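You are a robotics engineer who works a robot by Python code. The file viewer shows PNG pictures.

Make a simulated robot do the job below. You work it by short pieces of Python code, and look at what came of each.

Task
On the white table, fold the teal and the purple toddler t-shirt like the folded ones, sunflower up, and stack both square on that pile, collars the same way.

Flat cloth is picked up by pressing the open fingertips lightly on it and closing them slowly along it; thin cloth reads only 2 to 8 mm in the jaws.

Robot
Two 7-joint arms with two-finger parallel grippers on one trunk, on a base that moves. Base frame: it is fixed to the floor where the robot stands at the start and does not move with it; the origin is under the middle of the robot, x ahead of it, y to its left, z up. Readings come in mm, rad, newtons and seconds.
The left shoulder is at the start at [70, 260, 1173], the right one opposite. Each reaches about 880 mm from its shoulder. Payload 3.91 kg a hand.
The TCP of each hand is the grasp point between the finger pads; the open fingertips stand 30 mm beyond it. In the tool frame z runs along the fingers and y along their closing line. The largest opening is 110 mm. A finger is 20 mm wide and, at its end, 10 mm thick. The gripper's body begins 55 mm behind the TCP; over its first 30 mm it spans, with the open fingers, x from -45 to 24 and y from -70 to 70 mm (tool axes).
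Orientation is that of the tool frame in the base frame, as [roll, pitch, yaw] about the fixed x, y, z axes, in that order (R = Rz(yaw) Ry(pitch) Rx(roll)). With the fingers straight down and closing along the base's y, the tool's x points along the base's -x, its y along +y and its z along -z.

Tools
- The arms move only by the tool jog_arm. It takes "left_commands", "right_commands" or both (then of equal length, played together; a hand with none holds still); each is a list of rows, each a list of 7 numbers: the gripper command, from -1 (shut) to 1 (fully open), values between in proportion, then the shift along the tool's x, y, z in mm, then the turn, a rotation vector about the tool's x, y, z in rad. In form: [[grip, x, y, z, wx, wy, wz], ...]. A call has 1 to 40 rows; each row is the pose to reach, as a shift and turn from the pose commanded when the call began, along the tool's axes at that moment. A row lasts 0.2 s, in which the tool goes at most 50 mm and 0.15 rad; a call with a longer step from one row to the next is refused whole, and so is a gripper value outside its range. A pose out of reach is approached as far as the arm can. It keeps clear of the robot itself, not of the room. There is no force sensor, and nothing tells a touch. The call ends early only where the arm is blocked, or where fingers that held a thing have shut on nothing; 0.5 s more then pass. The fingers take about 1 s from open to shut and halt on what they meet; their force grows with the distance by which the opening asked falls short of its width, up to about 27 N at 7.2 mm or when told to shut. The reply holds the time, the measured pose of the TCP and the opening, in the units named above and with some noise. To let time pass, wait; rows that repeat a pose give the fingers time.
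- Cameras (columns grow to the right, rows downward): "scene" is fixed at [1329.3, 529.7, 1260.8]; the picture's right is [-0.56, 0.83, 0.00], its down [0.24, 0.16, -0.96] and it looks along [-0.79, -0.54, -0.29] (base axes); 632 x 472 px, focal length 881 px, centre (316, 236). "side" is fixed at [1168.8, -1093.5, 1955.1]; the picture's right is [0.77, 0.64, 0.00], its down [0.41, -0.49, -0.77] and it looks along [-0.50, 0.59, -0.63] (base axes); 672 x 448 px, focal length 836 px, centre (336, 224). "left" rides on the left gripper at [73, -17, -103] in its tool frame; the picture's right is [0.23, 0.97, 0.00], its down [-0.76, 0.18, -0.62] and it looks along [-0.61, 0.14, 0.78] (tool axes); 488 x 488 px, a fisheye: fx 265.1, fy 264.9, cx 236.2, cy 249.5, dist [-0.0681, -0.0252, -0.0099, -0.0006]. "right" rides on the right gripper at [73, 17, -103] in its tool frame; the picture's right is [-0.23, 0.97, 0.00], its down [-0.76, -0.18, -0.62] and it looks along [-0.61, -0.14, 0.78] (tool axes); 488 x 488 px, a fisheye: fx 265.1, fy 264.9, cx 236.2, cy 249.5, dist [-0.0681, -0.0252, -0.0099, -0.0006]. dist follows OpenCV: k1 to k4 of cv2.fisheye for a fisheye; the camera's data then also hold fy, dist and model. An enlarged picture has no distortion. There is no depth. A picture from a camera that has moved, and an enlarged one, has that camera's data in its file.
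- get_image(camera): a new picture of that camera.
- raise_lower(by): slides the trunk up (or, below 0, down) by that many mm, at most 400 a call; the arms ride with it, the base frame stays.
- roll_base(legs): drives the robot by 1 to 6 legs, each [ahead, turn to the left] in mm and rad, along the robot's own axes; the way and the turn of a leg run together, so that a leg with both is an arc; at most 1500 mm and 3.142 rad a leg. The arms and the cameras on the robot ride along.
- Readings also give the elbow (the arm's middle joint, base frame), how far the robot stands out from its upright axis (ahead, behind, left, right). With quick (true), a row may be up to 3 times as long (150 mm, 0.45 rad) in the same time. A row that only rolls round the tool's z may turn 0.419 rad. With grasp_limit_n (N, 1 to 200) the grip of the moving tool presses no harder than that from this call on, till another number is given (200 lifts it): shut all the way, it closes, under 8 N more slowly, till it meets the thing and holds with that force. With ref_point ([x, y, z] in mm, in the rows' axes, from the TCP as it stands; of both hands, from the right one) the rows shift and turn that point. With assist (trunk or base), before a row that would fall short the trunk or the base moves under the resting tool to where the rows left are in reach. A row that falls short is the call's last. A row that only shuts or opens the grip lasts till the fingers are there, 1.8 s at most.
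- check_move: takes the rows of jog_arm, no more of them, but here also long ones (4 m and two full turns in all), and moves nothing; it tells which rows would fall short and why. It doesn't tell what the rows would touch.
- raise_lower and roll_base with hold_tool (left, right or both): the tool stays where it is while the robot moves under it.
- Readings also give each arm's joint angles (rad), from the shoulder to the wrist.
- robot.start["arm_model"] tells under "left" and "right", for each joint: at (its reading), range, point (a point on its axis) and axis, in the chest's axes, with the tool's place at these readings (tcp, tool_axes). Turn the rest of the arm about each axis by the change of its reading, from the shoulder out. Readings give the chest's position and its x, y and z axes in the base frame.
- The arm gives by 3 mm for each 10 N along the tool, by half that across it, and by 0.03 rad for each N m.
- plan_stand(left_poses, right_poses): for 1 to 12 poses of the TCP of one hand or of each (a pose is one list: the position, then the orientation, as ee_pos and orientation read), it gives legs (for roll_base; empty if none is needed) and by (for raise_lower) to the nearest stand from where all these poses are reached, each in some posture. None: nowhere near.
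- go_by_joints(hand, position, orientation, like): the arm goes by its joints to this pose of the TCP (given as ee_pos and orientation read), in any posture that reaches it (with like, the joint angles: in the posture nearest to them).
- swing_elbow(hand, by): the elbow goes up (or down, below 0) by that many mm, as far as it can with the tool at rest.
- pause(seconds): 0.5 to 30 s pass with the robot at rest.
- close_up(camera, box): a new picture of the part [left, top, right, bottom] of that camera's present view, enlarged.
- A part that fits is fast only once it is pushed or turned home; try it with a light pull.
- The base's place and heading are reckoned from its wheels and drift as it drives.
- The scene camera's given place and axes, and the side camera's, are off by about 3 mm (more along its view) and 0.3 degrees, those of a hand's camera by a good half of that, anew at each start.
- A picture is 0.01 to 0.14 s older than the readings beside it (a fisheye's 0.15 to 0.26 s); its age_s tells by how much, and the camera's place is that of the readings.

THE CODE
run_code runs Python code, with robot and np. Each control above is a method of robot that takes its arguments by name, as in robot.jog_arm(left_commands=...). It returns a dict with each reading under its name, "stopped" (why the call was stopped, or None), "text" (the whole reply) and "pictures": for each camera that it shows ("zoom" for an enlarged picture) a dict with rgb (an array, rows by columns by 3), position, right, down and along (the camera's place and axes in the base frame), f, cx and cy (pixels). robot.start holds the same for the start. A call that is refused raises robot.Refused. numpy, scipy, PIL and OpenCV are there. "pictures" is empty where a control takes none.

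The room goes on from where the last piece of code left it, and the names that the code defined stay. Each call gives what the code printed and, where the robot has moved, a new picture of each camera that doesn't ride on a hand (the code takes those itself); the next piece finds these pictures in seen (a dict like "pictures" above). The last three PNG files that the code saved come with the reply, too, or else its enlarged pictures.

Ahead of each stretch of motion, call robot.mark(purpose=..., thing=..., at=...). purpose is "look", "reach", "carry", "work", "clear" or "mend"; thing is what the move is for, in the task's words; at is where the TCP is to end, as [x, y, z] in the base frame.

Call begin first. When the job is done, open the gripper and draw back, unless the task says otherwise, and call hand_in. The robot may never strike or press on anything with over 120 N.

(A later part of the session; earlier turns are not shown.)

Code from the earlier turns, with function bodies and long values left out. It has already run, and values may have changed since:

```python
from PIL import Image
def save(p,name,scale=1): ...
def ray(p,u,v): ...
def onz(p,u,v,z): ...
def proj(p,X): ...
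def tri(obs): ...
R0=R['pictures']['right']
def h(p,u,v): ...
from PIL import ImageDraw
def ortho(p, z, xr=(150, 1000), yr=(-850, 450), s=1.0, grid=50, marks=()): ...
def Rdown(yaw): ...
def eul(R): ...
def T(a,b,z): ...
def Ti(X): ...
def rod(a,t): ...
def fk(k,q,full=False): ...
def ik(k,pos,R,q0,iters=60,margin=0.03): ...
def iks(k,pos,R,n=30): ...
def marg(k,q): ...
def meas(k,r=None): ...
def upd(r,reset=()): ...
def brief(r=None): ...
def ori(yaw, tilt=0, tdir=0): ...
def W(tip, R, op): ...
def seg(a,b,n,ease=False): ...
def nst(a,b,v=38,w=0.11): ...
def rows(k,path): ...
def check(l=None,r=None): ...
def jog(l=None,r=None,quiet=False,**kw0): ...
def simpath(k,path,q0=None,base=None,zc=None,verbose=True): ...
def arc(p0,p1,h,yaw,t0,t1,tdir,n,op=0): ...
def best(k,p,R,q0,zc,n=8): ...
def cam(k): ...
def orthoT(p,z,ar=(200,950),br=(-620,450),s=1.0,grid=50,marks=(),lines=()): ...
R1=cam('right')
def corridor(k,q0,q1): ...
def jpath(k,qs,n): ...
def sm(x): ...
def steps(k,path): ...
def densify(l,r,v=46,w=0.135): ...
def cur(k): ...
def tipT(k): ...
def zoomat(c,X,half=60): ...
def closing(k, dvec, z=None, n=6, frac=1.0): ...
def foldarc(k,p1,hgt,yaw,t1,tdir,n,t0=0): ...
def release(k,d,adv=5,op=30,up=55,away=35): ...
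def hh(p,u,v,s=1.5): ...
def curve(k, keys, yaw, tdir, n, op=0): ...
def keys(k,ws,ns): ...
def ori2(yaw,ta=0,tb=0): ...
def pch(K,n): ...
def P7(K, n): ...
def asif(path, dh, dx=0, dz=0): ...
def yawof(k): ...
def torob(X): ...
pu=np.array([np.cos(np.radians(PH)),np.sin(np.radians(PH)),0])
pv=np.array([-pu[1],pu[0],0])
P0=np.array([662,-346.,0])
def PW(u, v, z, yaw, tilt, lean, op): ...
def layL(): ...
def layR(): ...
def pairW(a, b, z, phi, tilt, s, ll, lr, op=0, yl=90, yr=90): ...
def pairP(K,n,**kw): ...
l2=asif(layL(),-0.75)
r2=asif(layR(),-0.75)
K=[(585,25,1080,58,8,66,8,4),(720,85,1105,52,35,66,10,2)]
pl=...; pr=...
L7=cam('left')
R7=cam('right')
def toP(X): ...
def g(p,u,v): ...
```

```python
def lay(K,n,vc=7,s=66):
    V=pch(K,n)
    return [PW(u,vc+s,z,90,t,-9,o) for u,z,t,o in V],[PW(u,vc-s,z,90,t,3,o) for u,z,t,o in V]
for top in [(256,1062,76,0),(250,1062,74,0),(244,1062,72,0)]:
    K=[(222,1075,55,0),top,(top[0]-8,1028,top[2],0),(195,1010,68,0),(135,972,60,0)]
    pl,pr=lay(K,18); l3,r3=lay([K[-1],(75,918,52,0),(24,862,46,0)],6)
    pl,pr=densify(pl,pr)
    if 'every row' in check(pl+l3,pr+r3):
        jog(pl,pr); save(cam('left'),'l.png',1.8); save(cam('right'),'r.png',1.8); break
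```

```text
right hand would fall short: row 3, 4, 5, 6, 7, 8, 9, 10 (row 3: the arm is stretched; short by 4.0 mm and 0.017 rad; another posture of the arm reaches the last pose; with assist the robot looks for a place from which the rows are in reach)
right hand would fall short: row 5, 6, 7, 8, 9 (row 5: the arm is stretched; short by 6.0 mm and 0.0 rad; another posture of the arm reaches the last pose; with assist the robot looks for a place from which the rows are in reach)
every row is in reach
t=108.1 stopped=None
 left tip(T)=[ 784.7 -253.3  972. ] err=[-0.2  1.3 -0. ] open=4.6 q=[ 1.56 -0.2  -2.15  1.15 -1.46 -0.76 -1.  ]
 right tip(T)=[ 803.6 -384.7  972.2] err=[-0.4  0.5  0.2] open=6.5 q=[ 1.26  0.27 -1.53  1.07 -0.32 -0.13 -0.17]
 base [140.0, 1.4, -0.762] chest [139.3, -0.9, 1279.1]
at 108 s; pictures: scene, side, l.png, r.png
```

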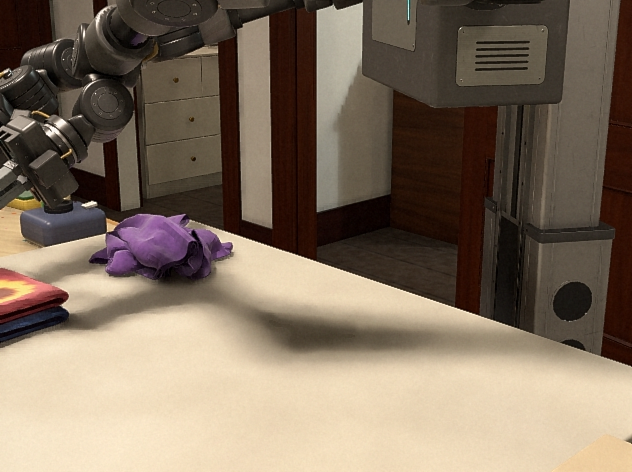

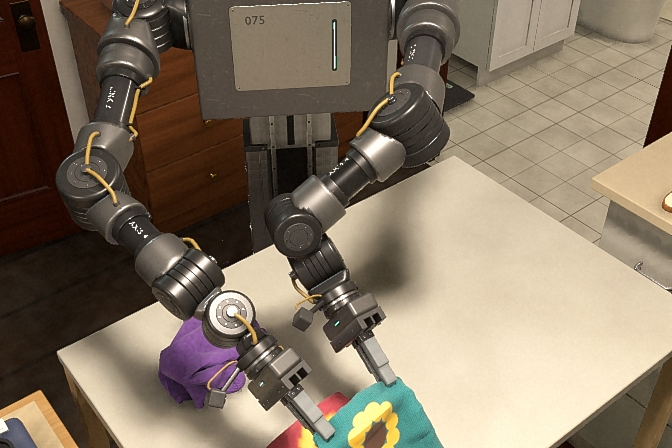

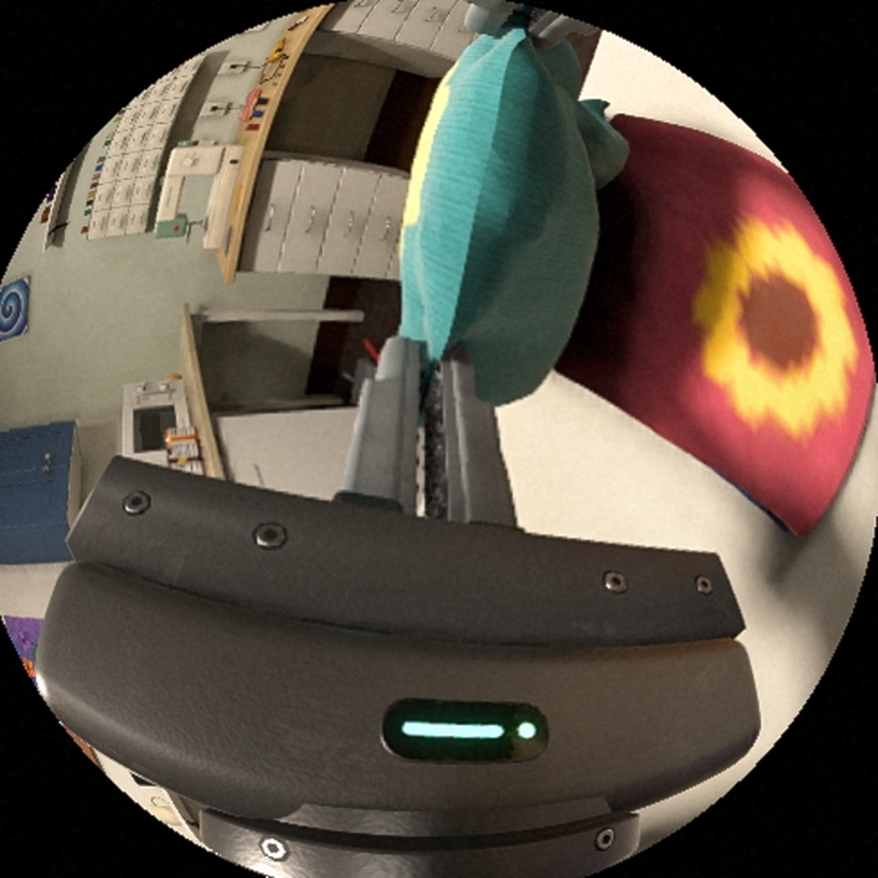

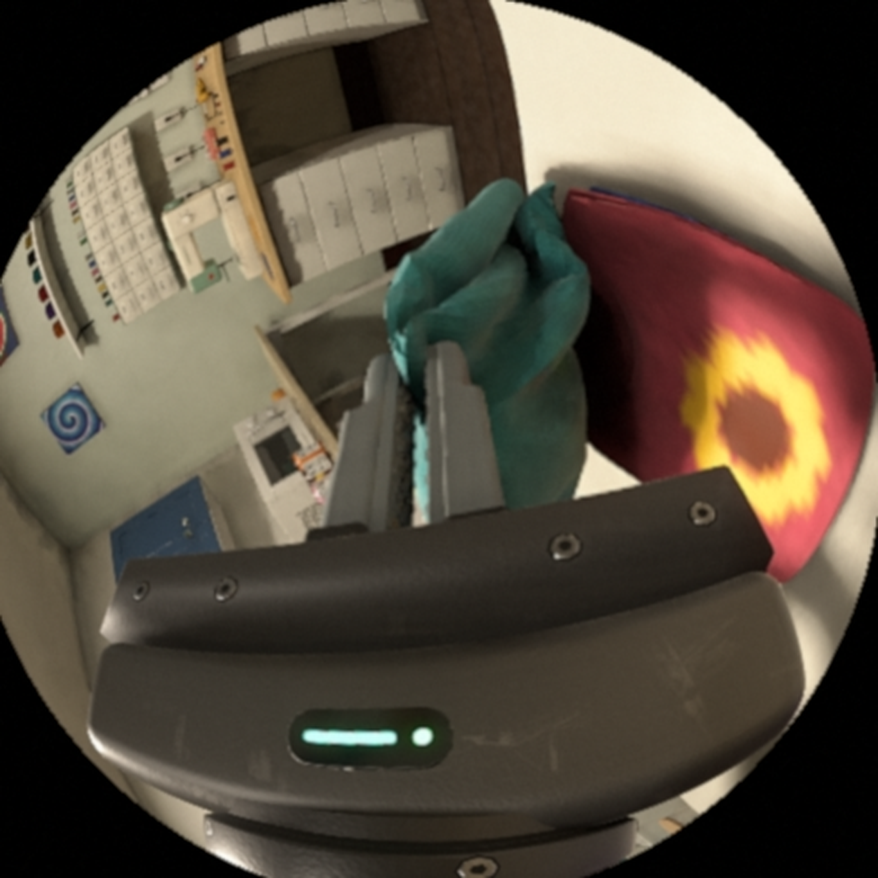

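```python
pl,pr=densify(*lay([(135,972,60,0),(78,922,52,0),(24,860,46,0)],10))
if 'every row' in check(pl,pr):
    jog(pl,pr); save(cam('left'),'l.png',1.8); save(cam('right'),'r.png',1.8)
    z=robot.close_up(camera='scene',box=[0,220,170,360])['pictures']['zoom']; save(z,'z1.png',1.5)
```

```text
every row is in reach
t=111.7 stopped=None
 left tip(T)=[ 675.4 -270.2  859.8] err=[ 0.2  0.1 -0.2] open=4.5 q=[ 1.38 -0.29 -2.1   1.1  -1.41 -0.71 -0.93]
 right tip(T)=[ 693.8 -401.3  860.7] err=[-0.5 -0.2  0.6] open=6.5 q=[ 1.16  0.43 -1.58  1.28 -0.44 -0.24 -0.14]
 base [140.0, 1.4, -0.762] chest [139.6, -0.8, 1279.1]
at 112 s; pictures: scene, side, l.png, r.png, z1.png
```

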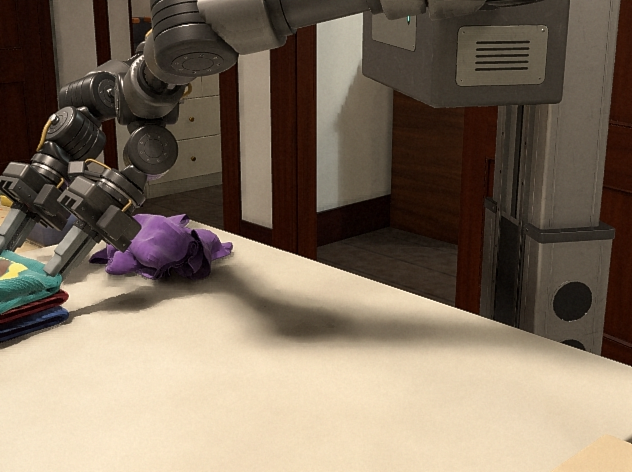

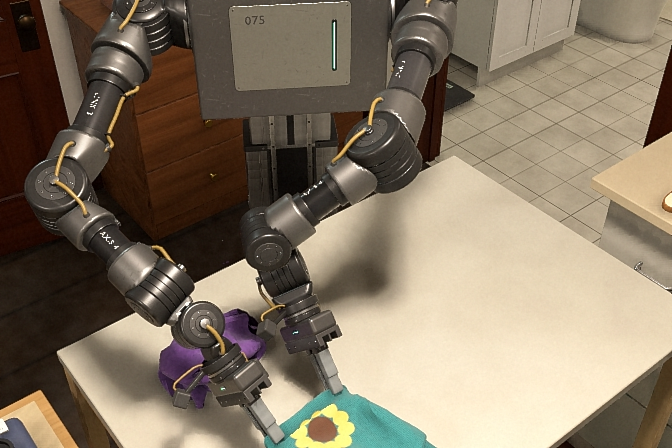

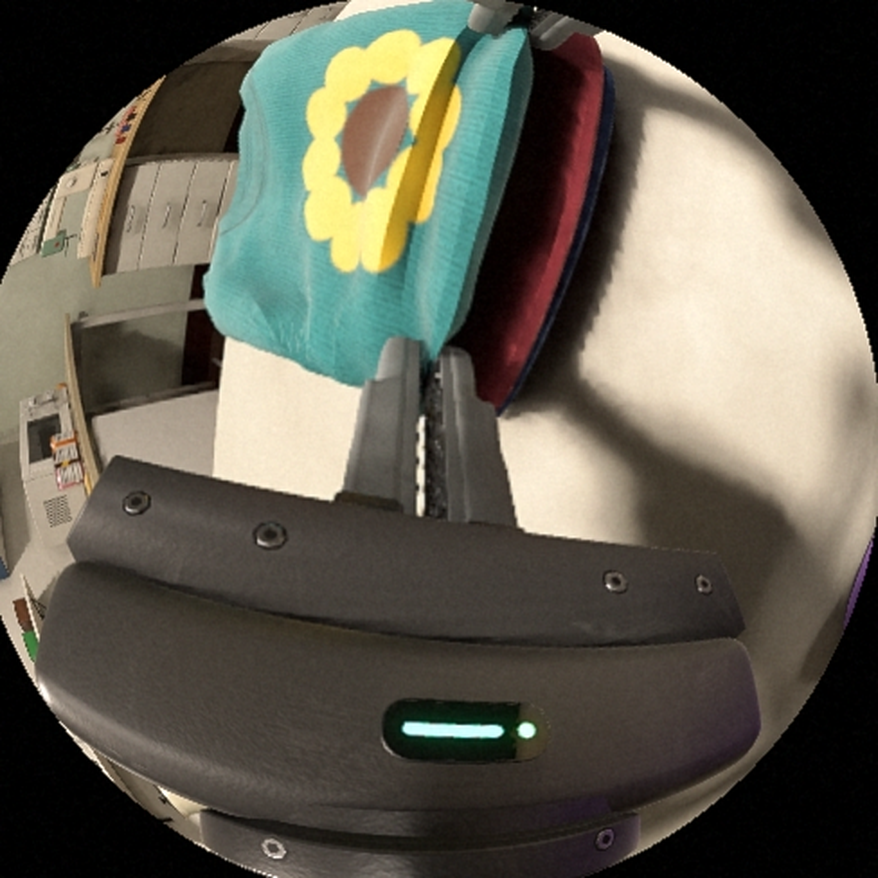

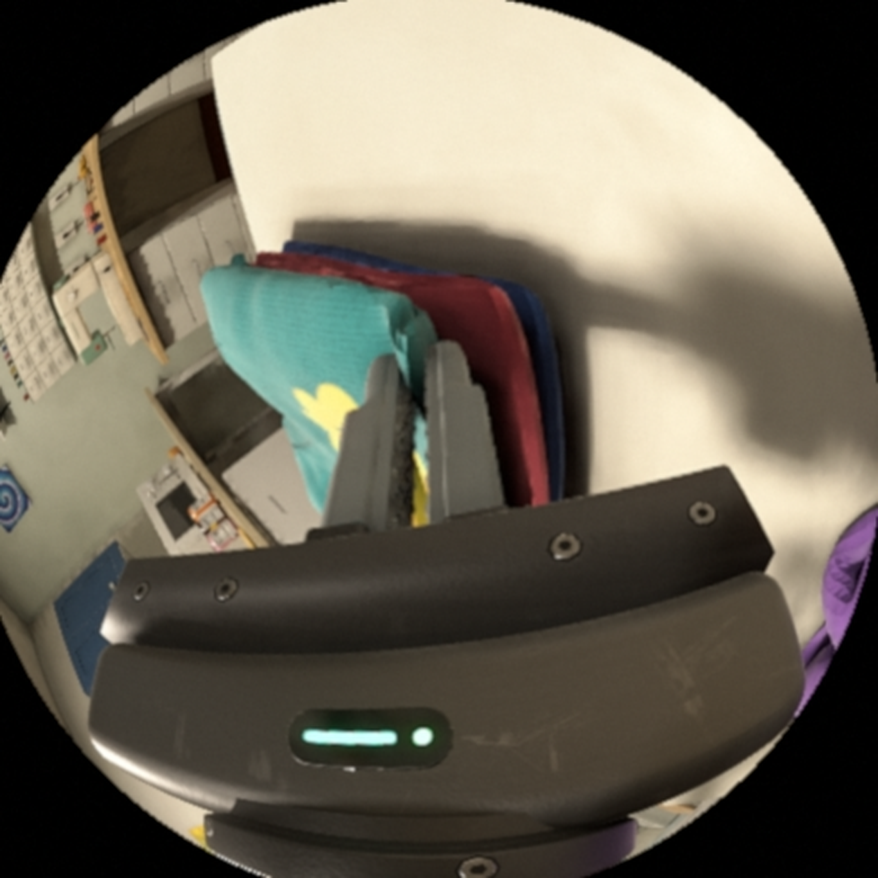

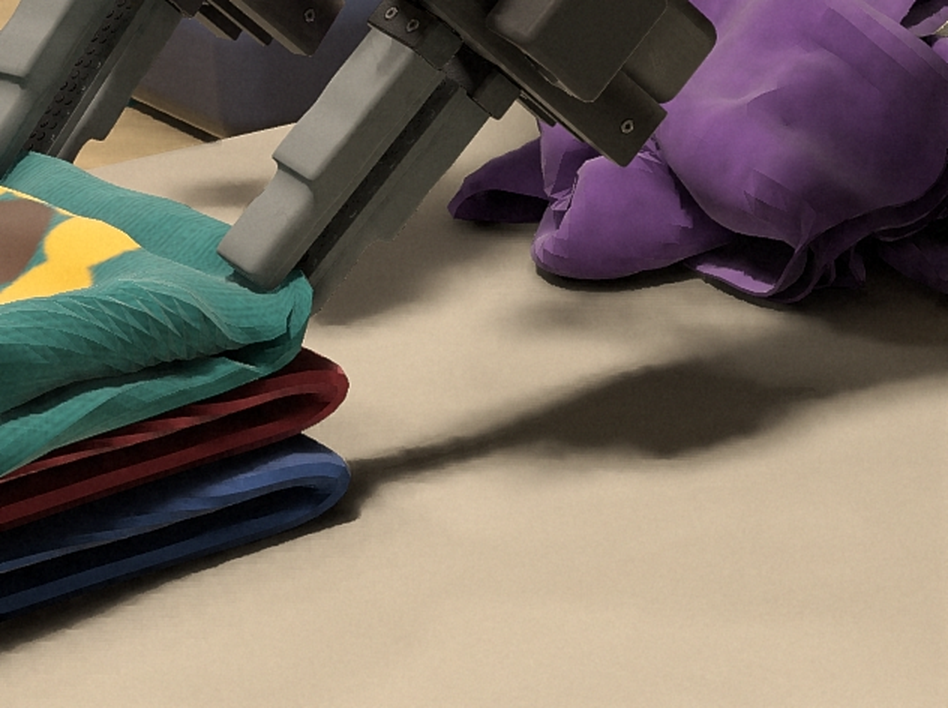

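```python
L8=cam('left');R8=cam('right'); sd8=cam('side')
print('flower',toP(tri([g(L8,375,137),(sd8,322,429)])[0]),tri([g(L8,375,137),(sd8,322,429)])[1])
for z in (860,870,880):
    print(z,'L',[toP(onz(*g(L8,u,v),z))[:2].tolist() for u,v in ((205,268),(242,92),(207,305),(265,48),(300,368),(527,35),(490,240))],'R',[toP(onz(*g(R8,u,v),z))[:2].tolist() for u,v in ((205,275),(300,276),(400,293))])
print('red',[toP(onz(*g(R8,u,v),836))[:2].tolist() for u,v in ((258,254),(505,287))],[toP(onz(*g(L8,u,v),830))[:2].tolist() for u,v in ((500,413),(600,42))])
zb=robot.close_up(camera='side',box=[250,350,450,448])['pictures']['zoom']; save(zb,'z2.png',1.5)
```

```text
flower [ 56.  -2. 873.] [2.5, 2.5]
860 L [[223.0, 79.0], [234.0, -52.0], [211.0, 102.0], [230.0, -95.0], [93.0, 101.0], [19.0, -54.0], [13.0, 27.0]] R [[230.0, -82.0], [88.0, -88.0], [27.0, -87.0]]
870 L [[197.0, 74.0], [207.0, -45.0], [186.0, 95.0], [203.0, -84.0], [79.0, 94.0], [12.0, -47.0], [6.0, 27.0]] R [[191.0, -90.0], [67.0, -94.0], [13.0, -93.0]]
880 L [[171.0, 69.0], [180.0, -38.0], [161.0, 88.0], [177.0, -74.0], [65.0, 87.0], [4.0, -40.0], [-1.0, 27.0]] R [[151.0, -97.0], [45.0, -101.0], [-1.0, -100.0]]
red [[186.0, -85.0], [7.0, -81.0]] [[10.0, 88.0], [9.0, -76.0]]
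at 112 s; pictures: z2.png
```

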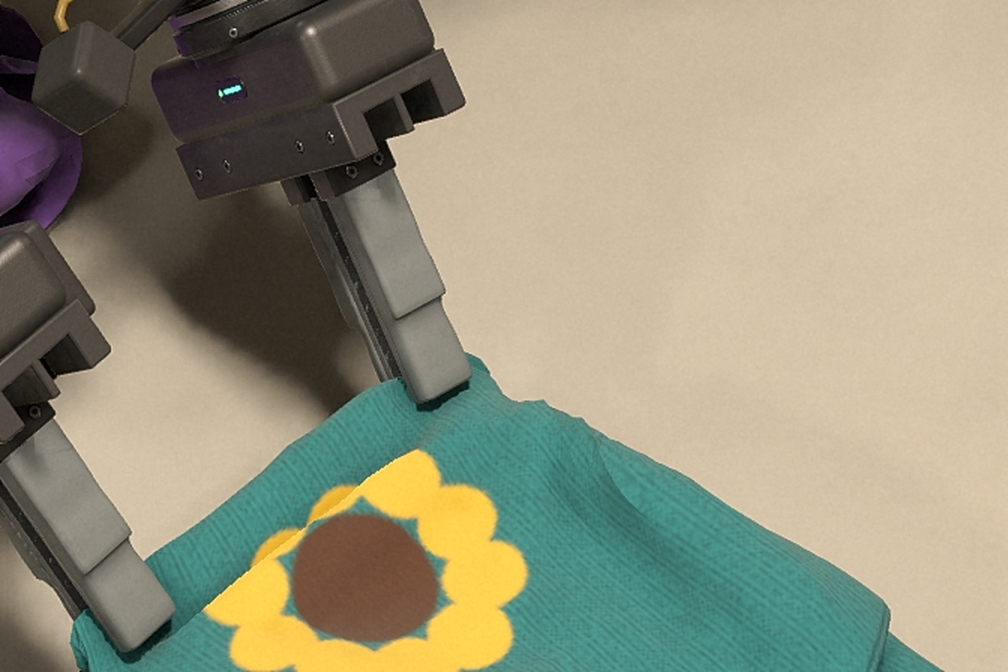

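```python
pl,pr=lay([(24,860,46,0),(9,856,48,0)],3,vc=6)
l2_,r2_=lay([(9,856,48,0),(16,864,48,28),(14,863,48,28),(-22,866,48,28),(-50,905,42,28),(-50,985,25,28)],15,vc=6)
pl,pr=densify(pl+l2_,pr+r2_)
if 'every row' in check(pl,pr):
    jog(pl[:3],pr[:3],quiet=True)
    robot.mark(purpose='clear',thing='teal t-shirt',at=[float(x) for x in pr[-1][0]])
    jog(pl[3:],pr[3:]); L9=cam('left');R9=cam('right'); save(L9,'l.png',1.8); save(R9,'r.png',1.8)
    z=robot.close_up(camera='scene',box=[0,220,170,360])['pictures']['zoom']; save(z,'z1.png',1.5)
```

```text
left hand would fall short: row 12, 13, 14, 15 (row 12: joint 2, 5 at its end (1 is at the shoulder); short by 9.0 mm and 0.0 rad; another posture of the arm reaches the last pose; with assist the robot looks for a place from which the rows are in reach)
at 112 s; pictures: scene, side
```

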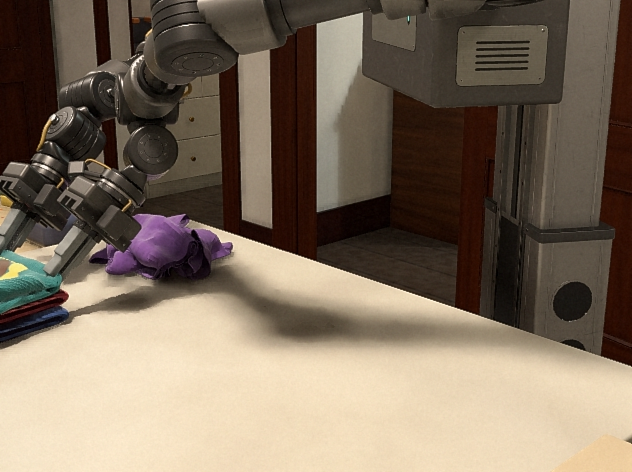

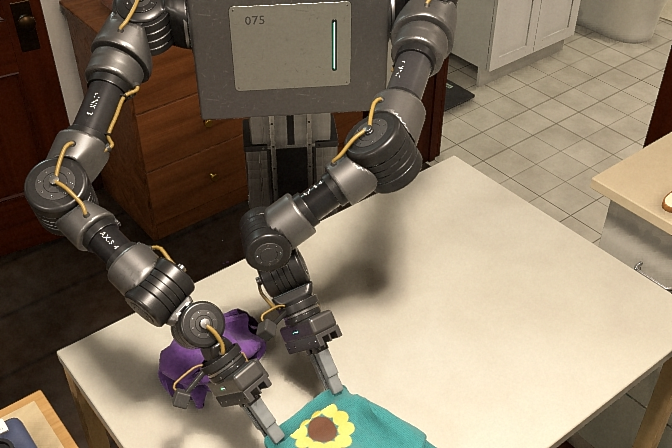

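```python
pl,pr=lay([(24,860,46,0),(9,856,48,0)],3,vc=6)
Kl=[(9,72,856,48,0),(16,72,864,48,28),(14,72,863,48,28),(-20,80,867,44,28),(-38,110,905,34,28),(-20,150,1010,10,28)]
Kr=[(9,-60,856,48,0),(16,-60,864,48,28),(14,-60,863,48,28),(-20,-60,867,46,28),(-42,-60,905,38,28),(-42,-50,1010,12,28)]
pl+=[PW(u,v,z,90,t,-9,o) for u,v,z,t,o in pch(Kl,15)]; pr+=[PW(u,v,z,90,t,3,o) for u,v,z,t,o in pch(Kr,15)]
pl,pr=densify(pl,pr)
if 'every row' in check(pl,pr):
    jog(pl[:3],pr[:3],quiet=True)
    robot.mark(purpose='clear',thing='teal t-shirt',at=[float(x) for x in pr[-1][0]])
    jog(pl[3:],pr[3:]); L9=cam('left');R9=cam('right'); save(L9,'l.png',1.8); save(R9,'r.png',1.8)
    z=robot.close_up(camera='scene',box=[0,220,170,360])['pictures']['zoom']; save(z,'z1.png',1.5)
```

```text
every row is in reach
t=117.1 stopped=None
 left tip(T)=[ 620.7 -198.9 1010.3] err=[0.2 1.6 0.3] open=28.5 q=[ 1.89  0.13 -1.97  1.82 -1.17 -0.01 -0.78]
 right tip(T)=[ 627.6 -400.8 1010.8] err=[0.  0.6 0.8] open=27.8 q=[ 1.67  0.26 -1.7   1.25 -1.28  0.12  0.3 ]
 base [140.0, 1.4, -0.762] chest [140.4, 0.5, 1278.0]
at 117 s; pictures: scene, side, l.png, r.png, z1.png
```

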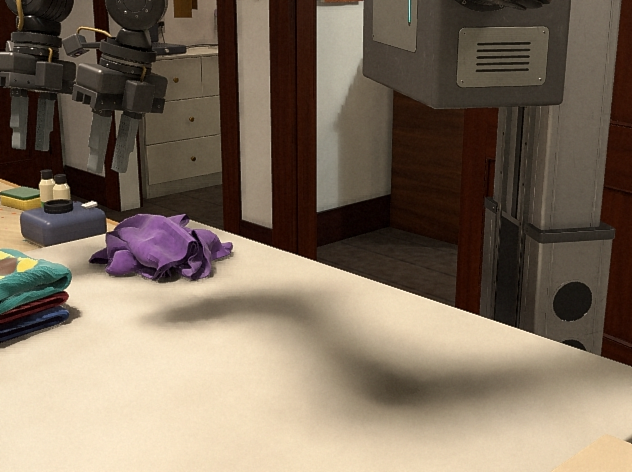

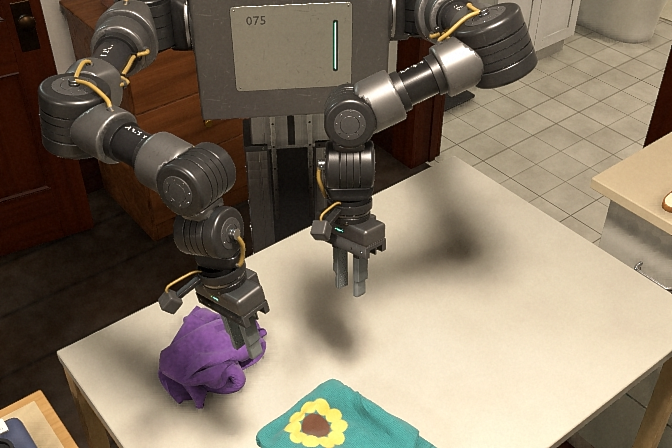

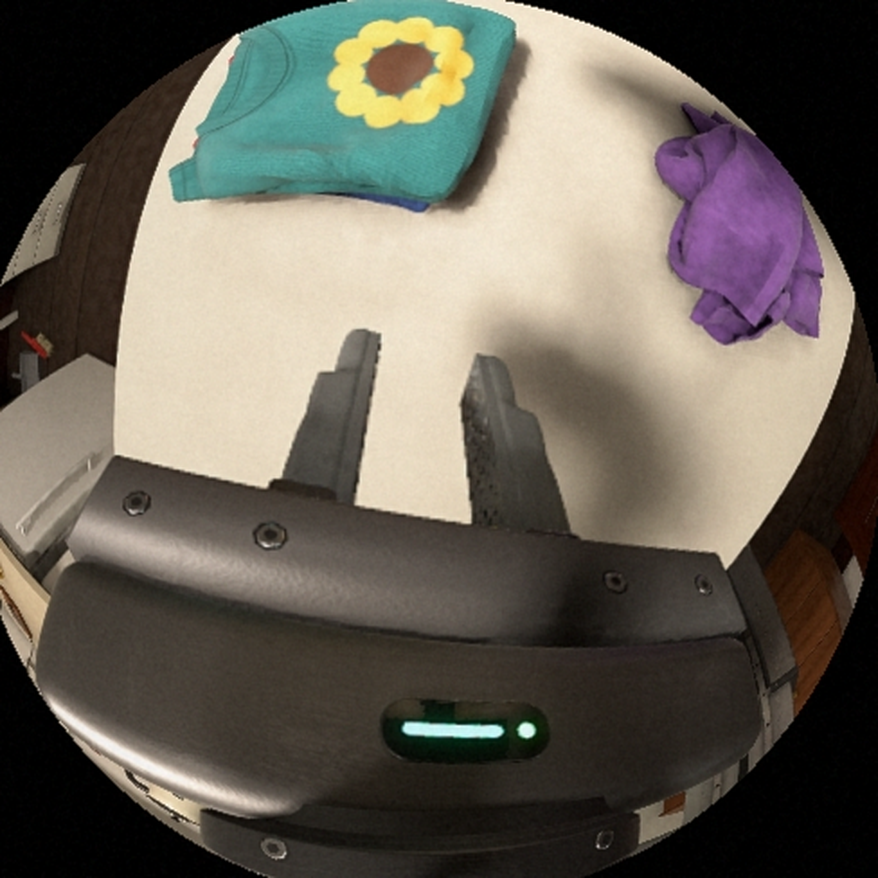

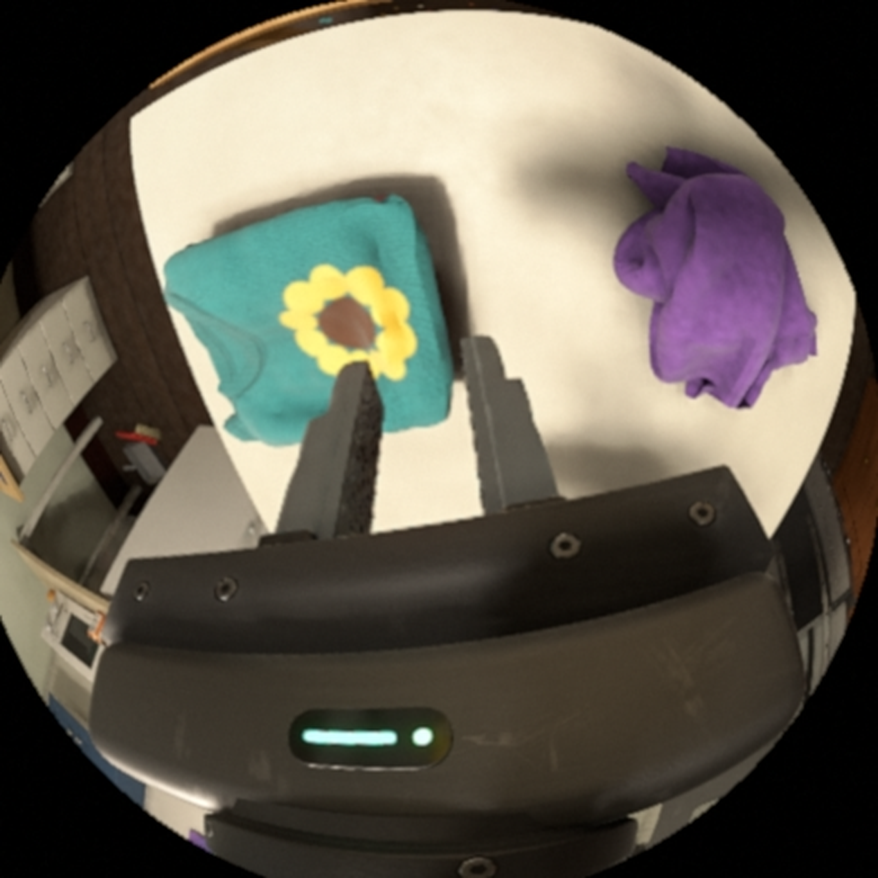

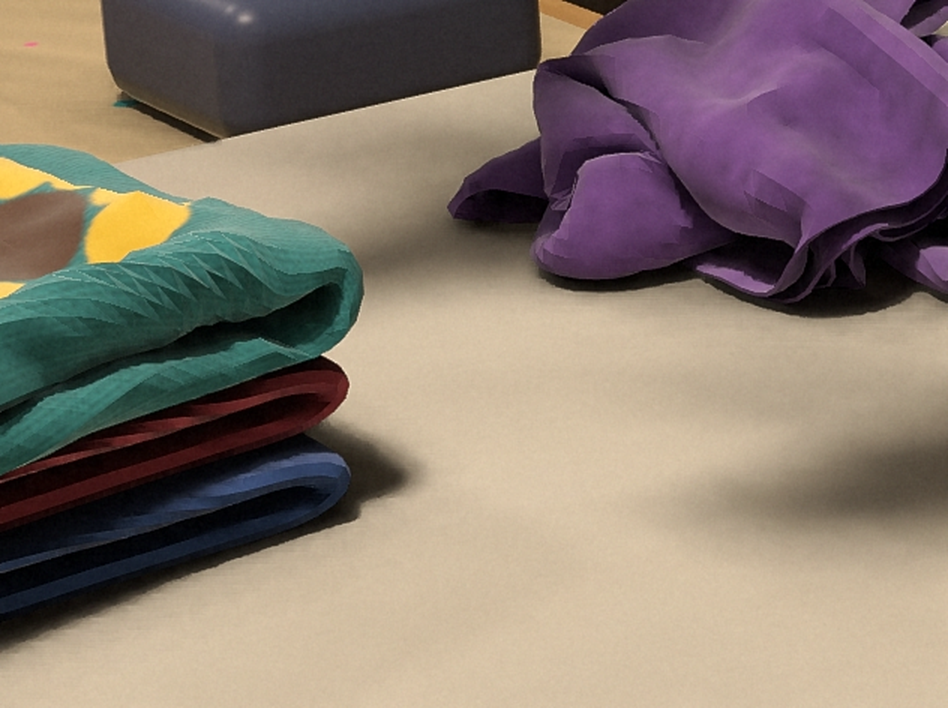

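```python
pile=[(P0+u*pu+v*pv)[:2] for u,v in ((7,-82),(8,90),(193,92),(217,55),(215,-48),(195,-84),(7,-82))]
sd9=cam('side')
for n,o in {'flower':[g(L9,400,68),g(R9,347,322),(sd9,317,425)],'hem ear':[g(L9,172,172),g(R9,226,424)],'collar R':[g(L9,240,36),g(R9,168,295)],'collar L':[g(L9,198,130),g(R9,218,385)],'near L':[g(L9,445,195),g(R9,445,420)]}.items():
    X,e=tri(o); print(n,toP(X),e)
orthoT(L9,862,(600,950),(-500,-170),2.3,lines=[pile]).save('o1.png'); orthoT(R9,862,(600,950),(-500,-170),2.3,lines=[pile]).save('o2.png')
zl=robot.close_up(camera='left',box=[85,0,300,130])['pictures']['zoom']; save(zl,'z1.png',2)
```

```text
flower [ 49.  -3. 873.] [5.0, 3.4, 4.6]
hem ear [223.  86. 854.] [1.5, 1.5]
collar R [205. -60. 862.] [0.6, 0.6]
collar L [215.  47. 844.] [2.2, 2.2]
near L [  4.  88. 867.] [0.9, 0.9]
at 117 s; pictures: o1.png, o2.png, z1.png
```

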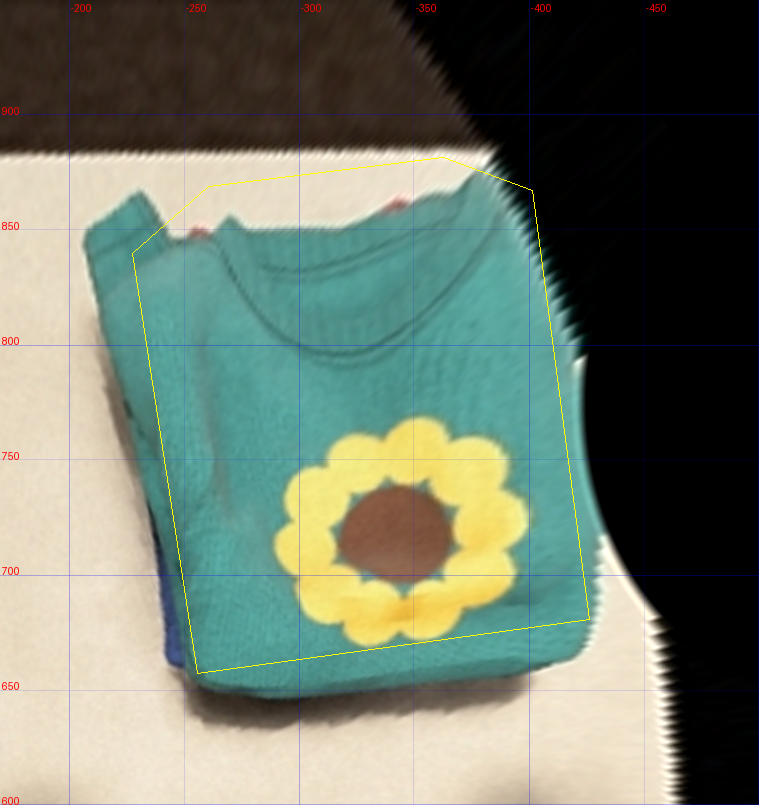

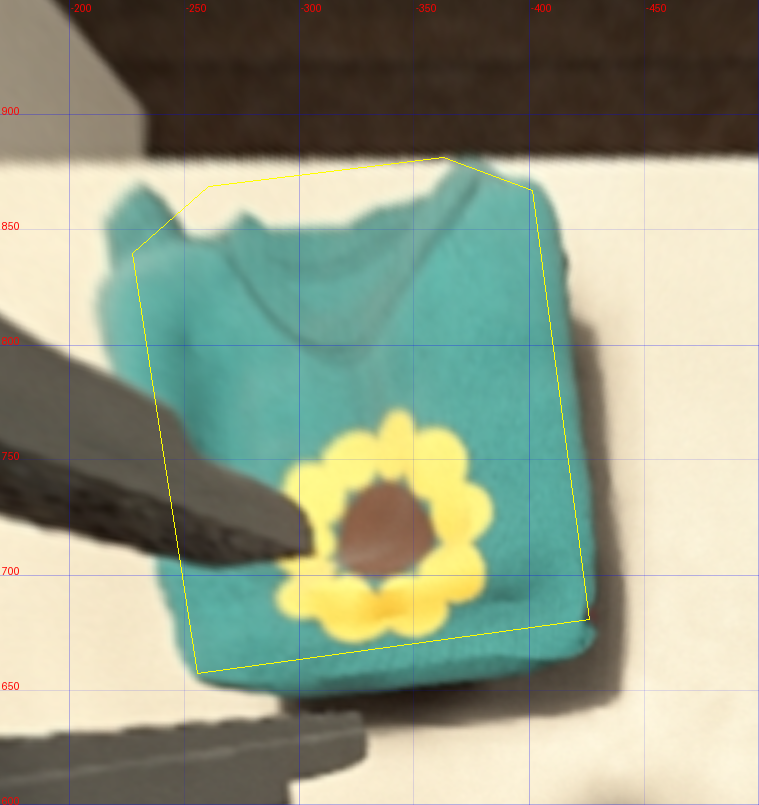

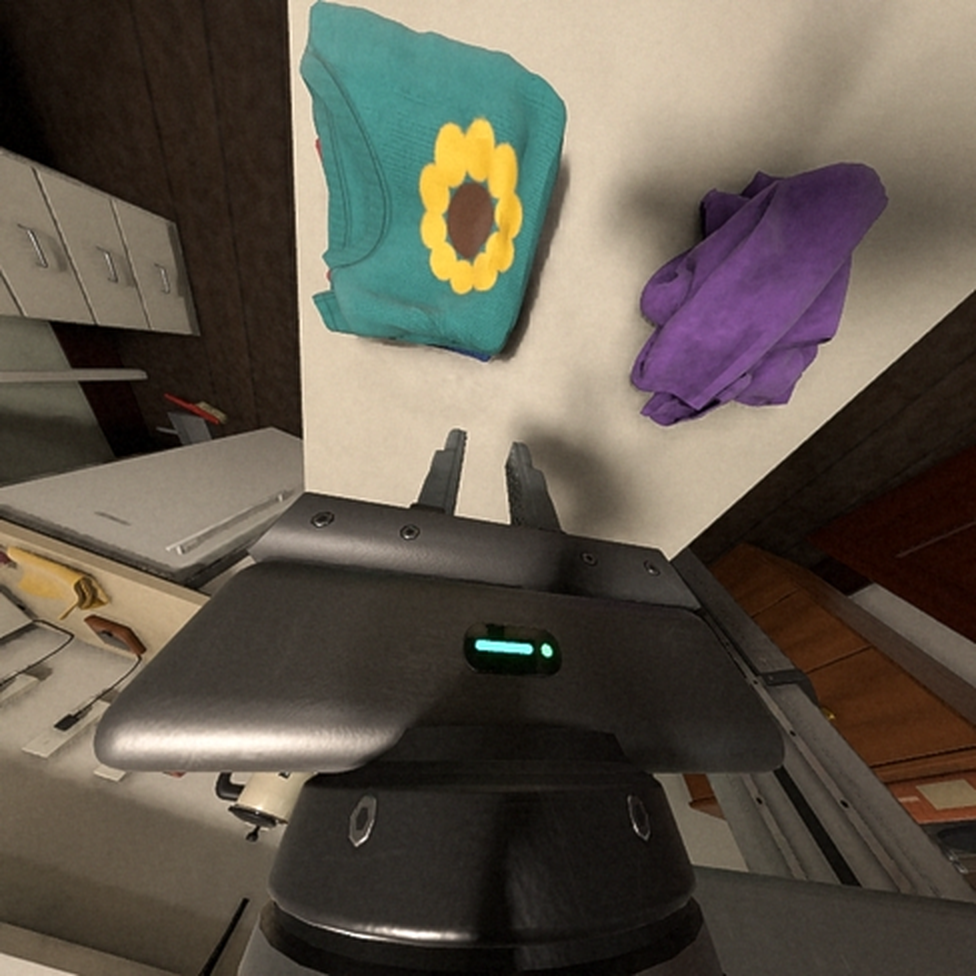

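```python
zl=robot.close_up(camera='left',box=[350,50,470,200])['pictures']['zoom']; save(zl,'z1.png',2)
zr=robot.close_up(camera='right',box=[330,75,465,235])['pictures']['zoom']; save(zr,'z2.png',2)
zs=robot.close_up(camera='scene',box=[130,205,240,290])['pictures']['zoom']; save(zs,'z3.png',1.8)
```

```text
at 117 s; pictures: z1.png, z2.png, z3.png
```

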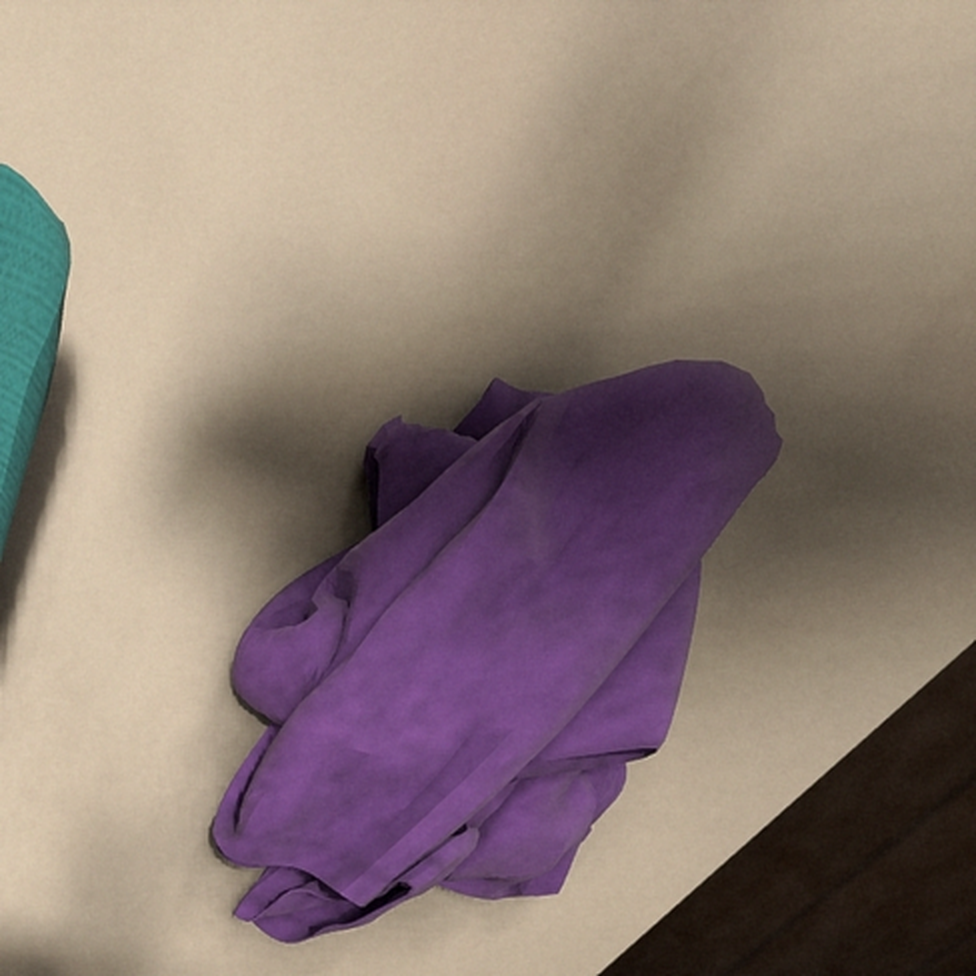

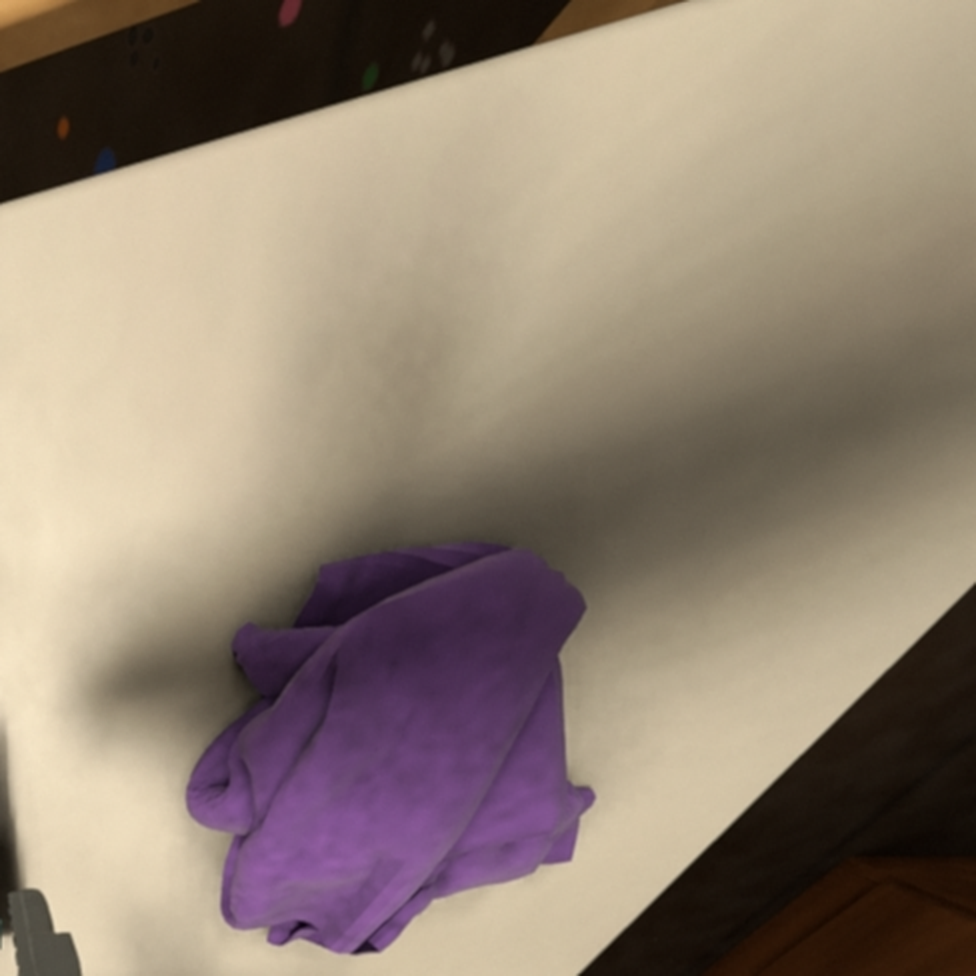

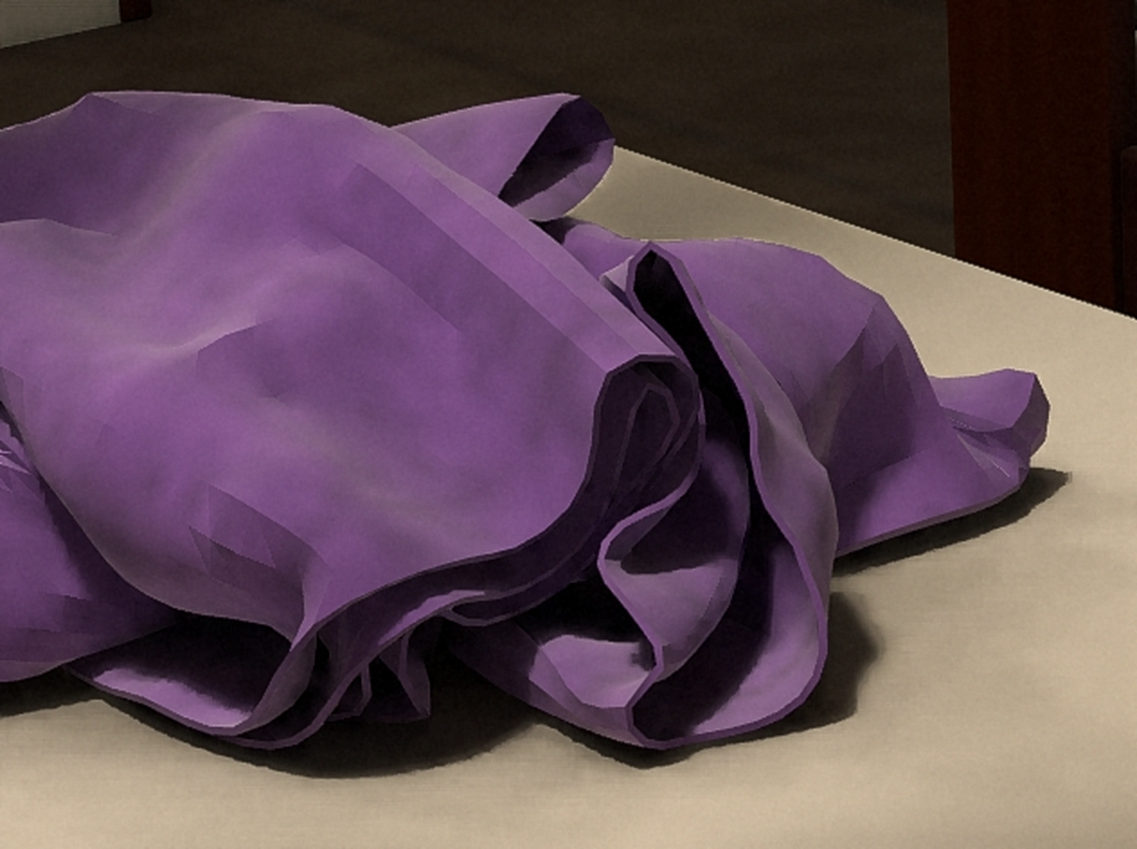

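```python
zl=robot.close_up(camera='left',box=[378,130,462,198])['pictures']['zoom']; save(zl,'z1.png',2)
zs2=robot.close_up(camera='scene',box=[135,232,225,288])['pictures']['zoom']; save(zs2,'z3.png',2)
orthoT(R0,840,(270,560),(-520,-220),3.2,grid=25).save('o1.png')
```

```text
at 117 s; pictures: z1.png, z3.png, o1.png
```

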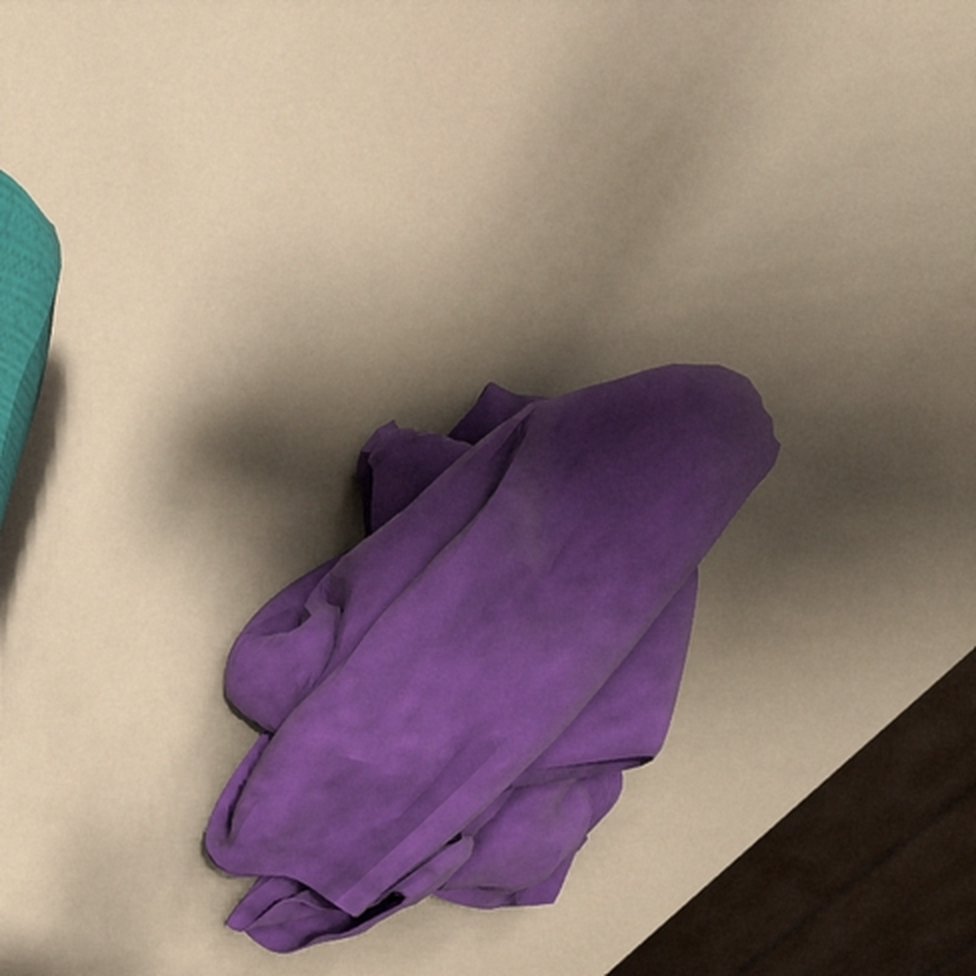

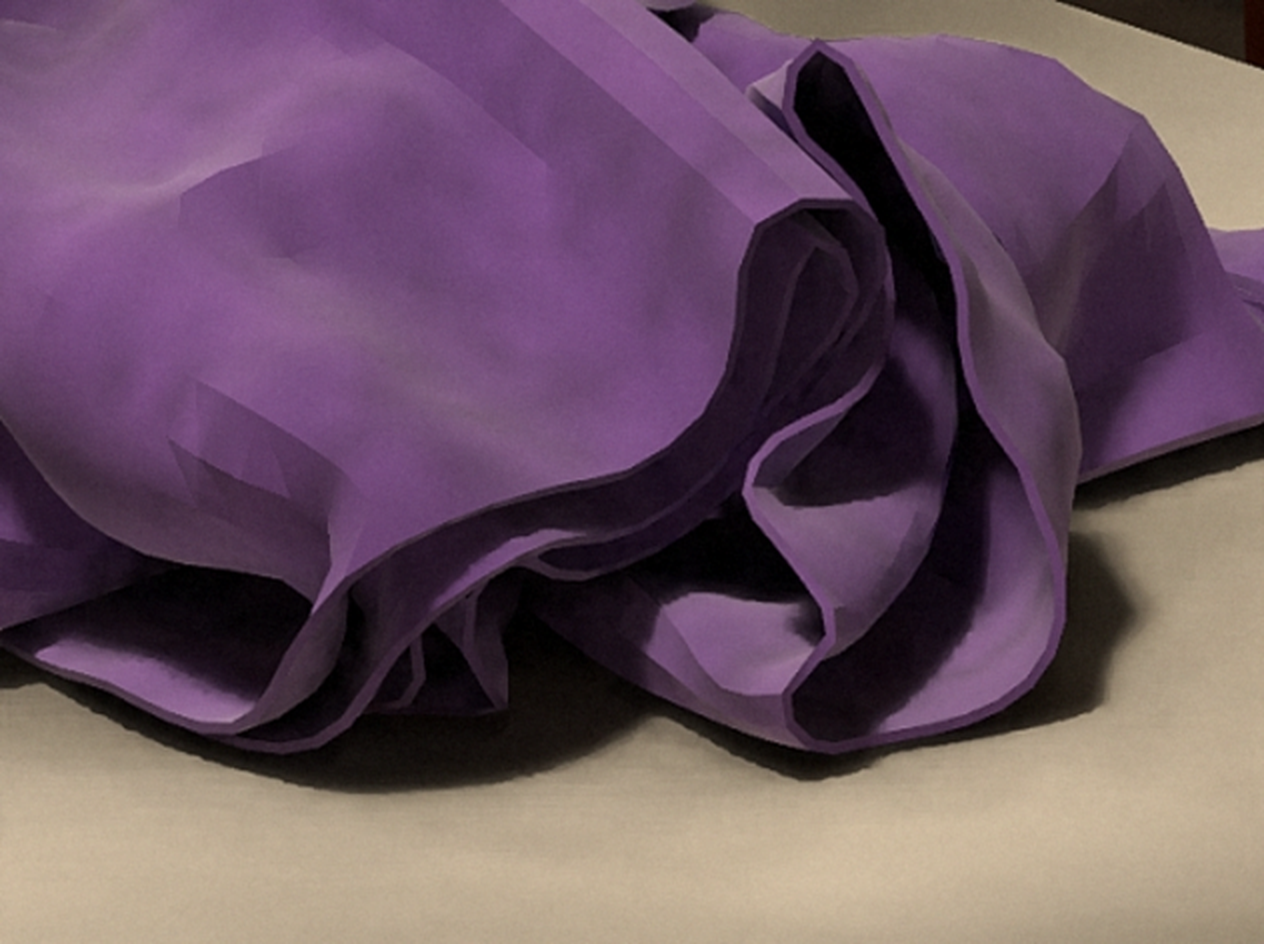

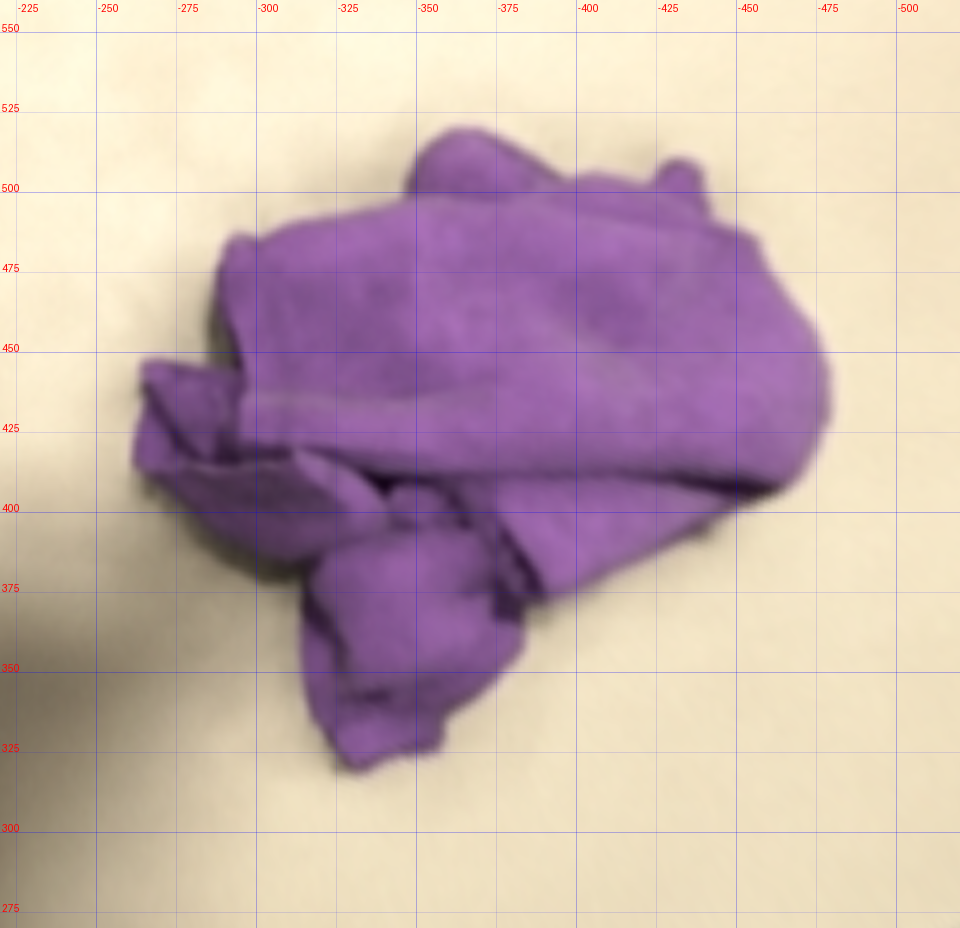

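```python
zl2=zl
def h2(p,u,v): return (p,u/2,v/2)
r0px=lambda a,b,z: tuple(proj(R0,T(a,b,z)))
for n,o in {'hairpin':[h2(zs2,820,42),h2(zl2,468,836)],'top loop':[h2(zs2,800,200),h2(zl2,354,915),(R0,*r0px(424,-295,840))],'low tip':[h2(zs2,790,710),h2(zl2,226,924),(R0,*r0px(447,-265,840))],'low right':[h2(zs2,1040,680),h2(zl2,285,952),(R0,*r0px(415,-262,840))]}.items():
    X,e=tri(o); print(n,Ti(X).round(0),e)
X=tri([h2(zs2,820,42),h2(zl2,468,836)])[0]
print('in R0 ortho',Ti(onz(R0,*proj(R0,X),840)))
zb=robot.close_up(camera='side',box=[215,290,290,370])['pictures']['zoom']
im=Image.fromarray(zb['rgb']);d=ImageDraw.Draw(im);u,v=proj(zb,X);d.ellipse([u-4,v-4,u+4,v+4],outline='red');im.resize((im.width*3//2,im.height*3//2)).save('z1.png')
```

```text
hairpin [ 399. -328.  863.] [6.0, 6.0]
top loop [ 424. -288.  861.] [1.0, 3.3, 2.9]
low tip [ 450. -263.  813.] [2.6, 3.6, 4.4]
low right [ 414. -262.  811.] [2.1, 4.0, 3.6]
in R0 ortho [ 399.17 -334.58  840.  ]
at 117 s; pictures: z1.png
```

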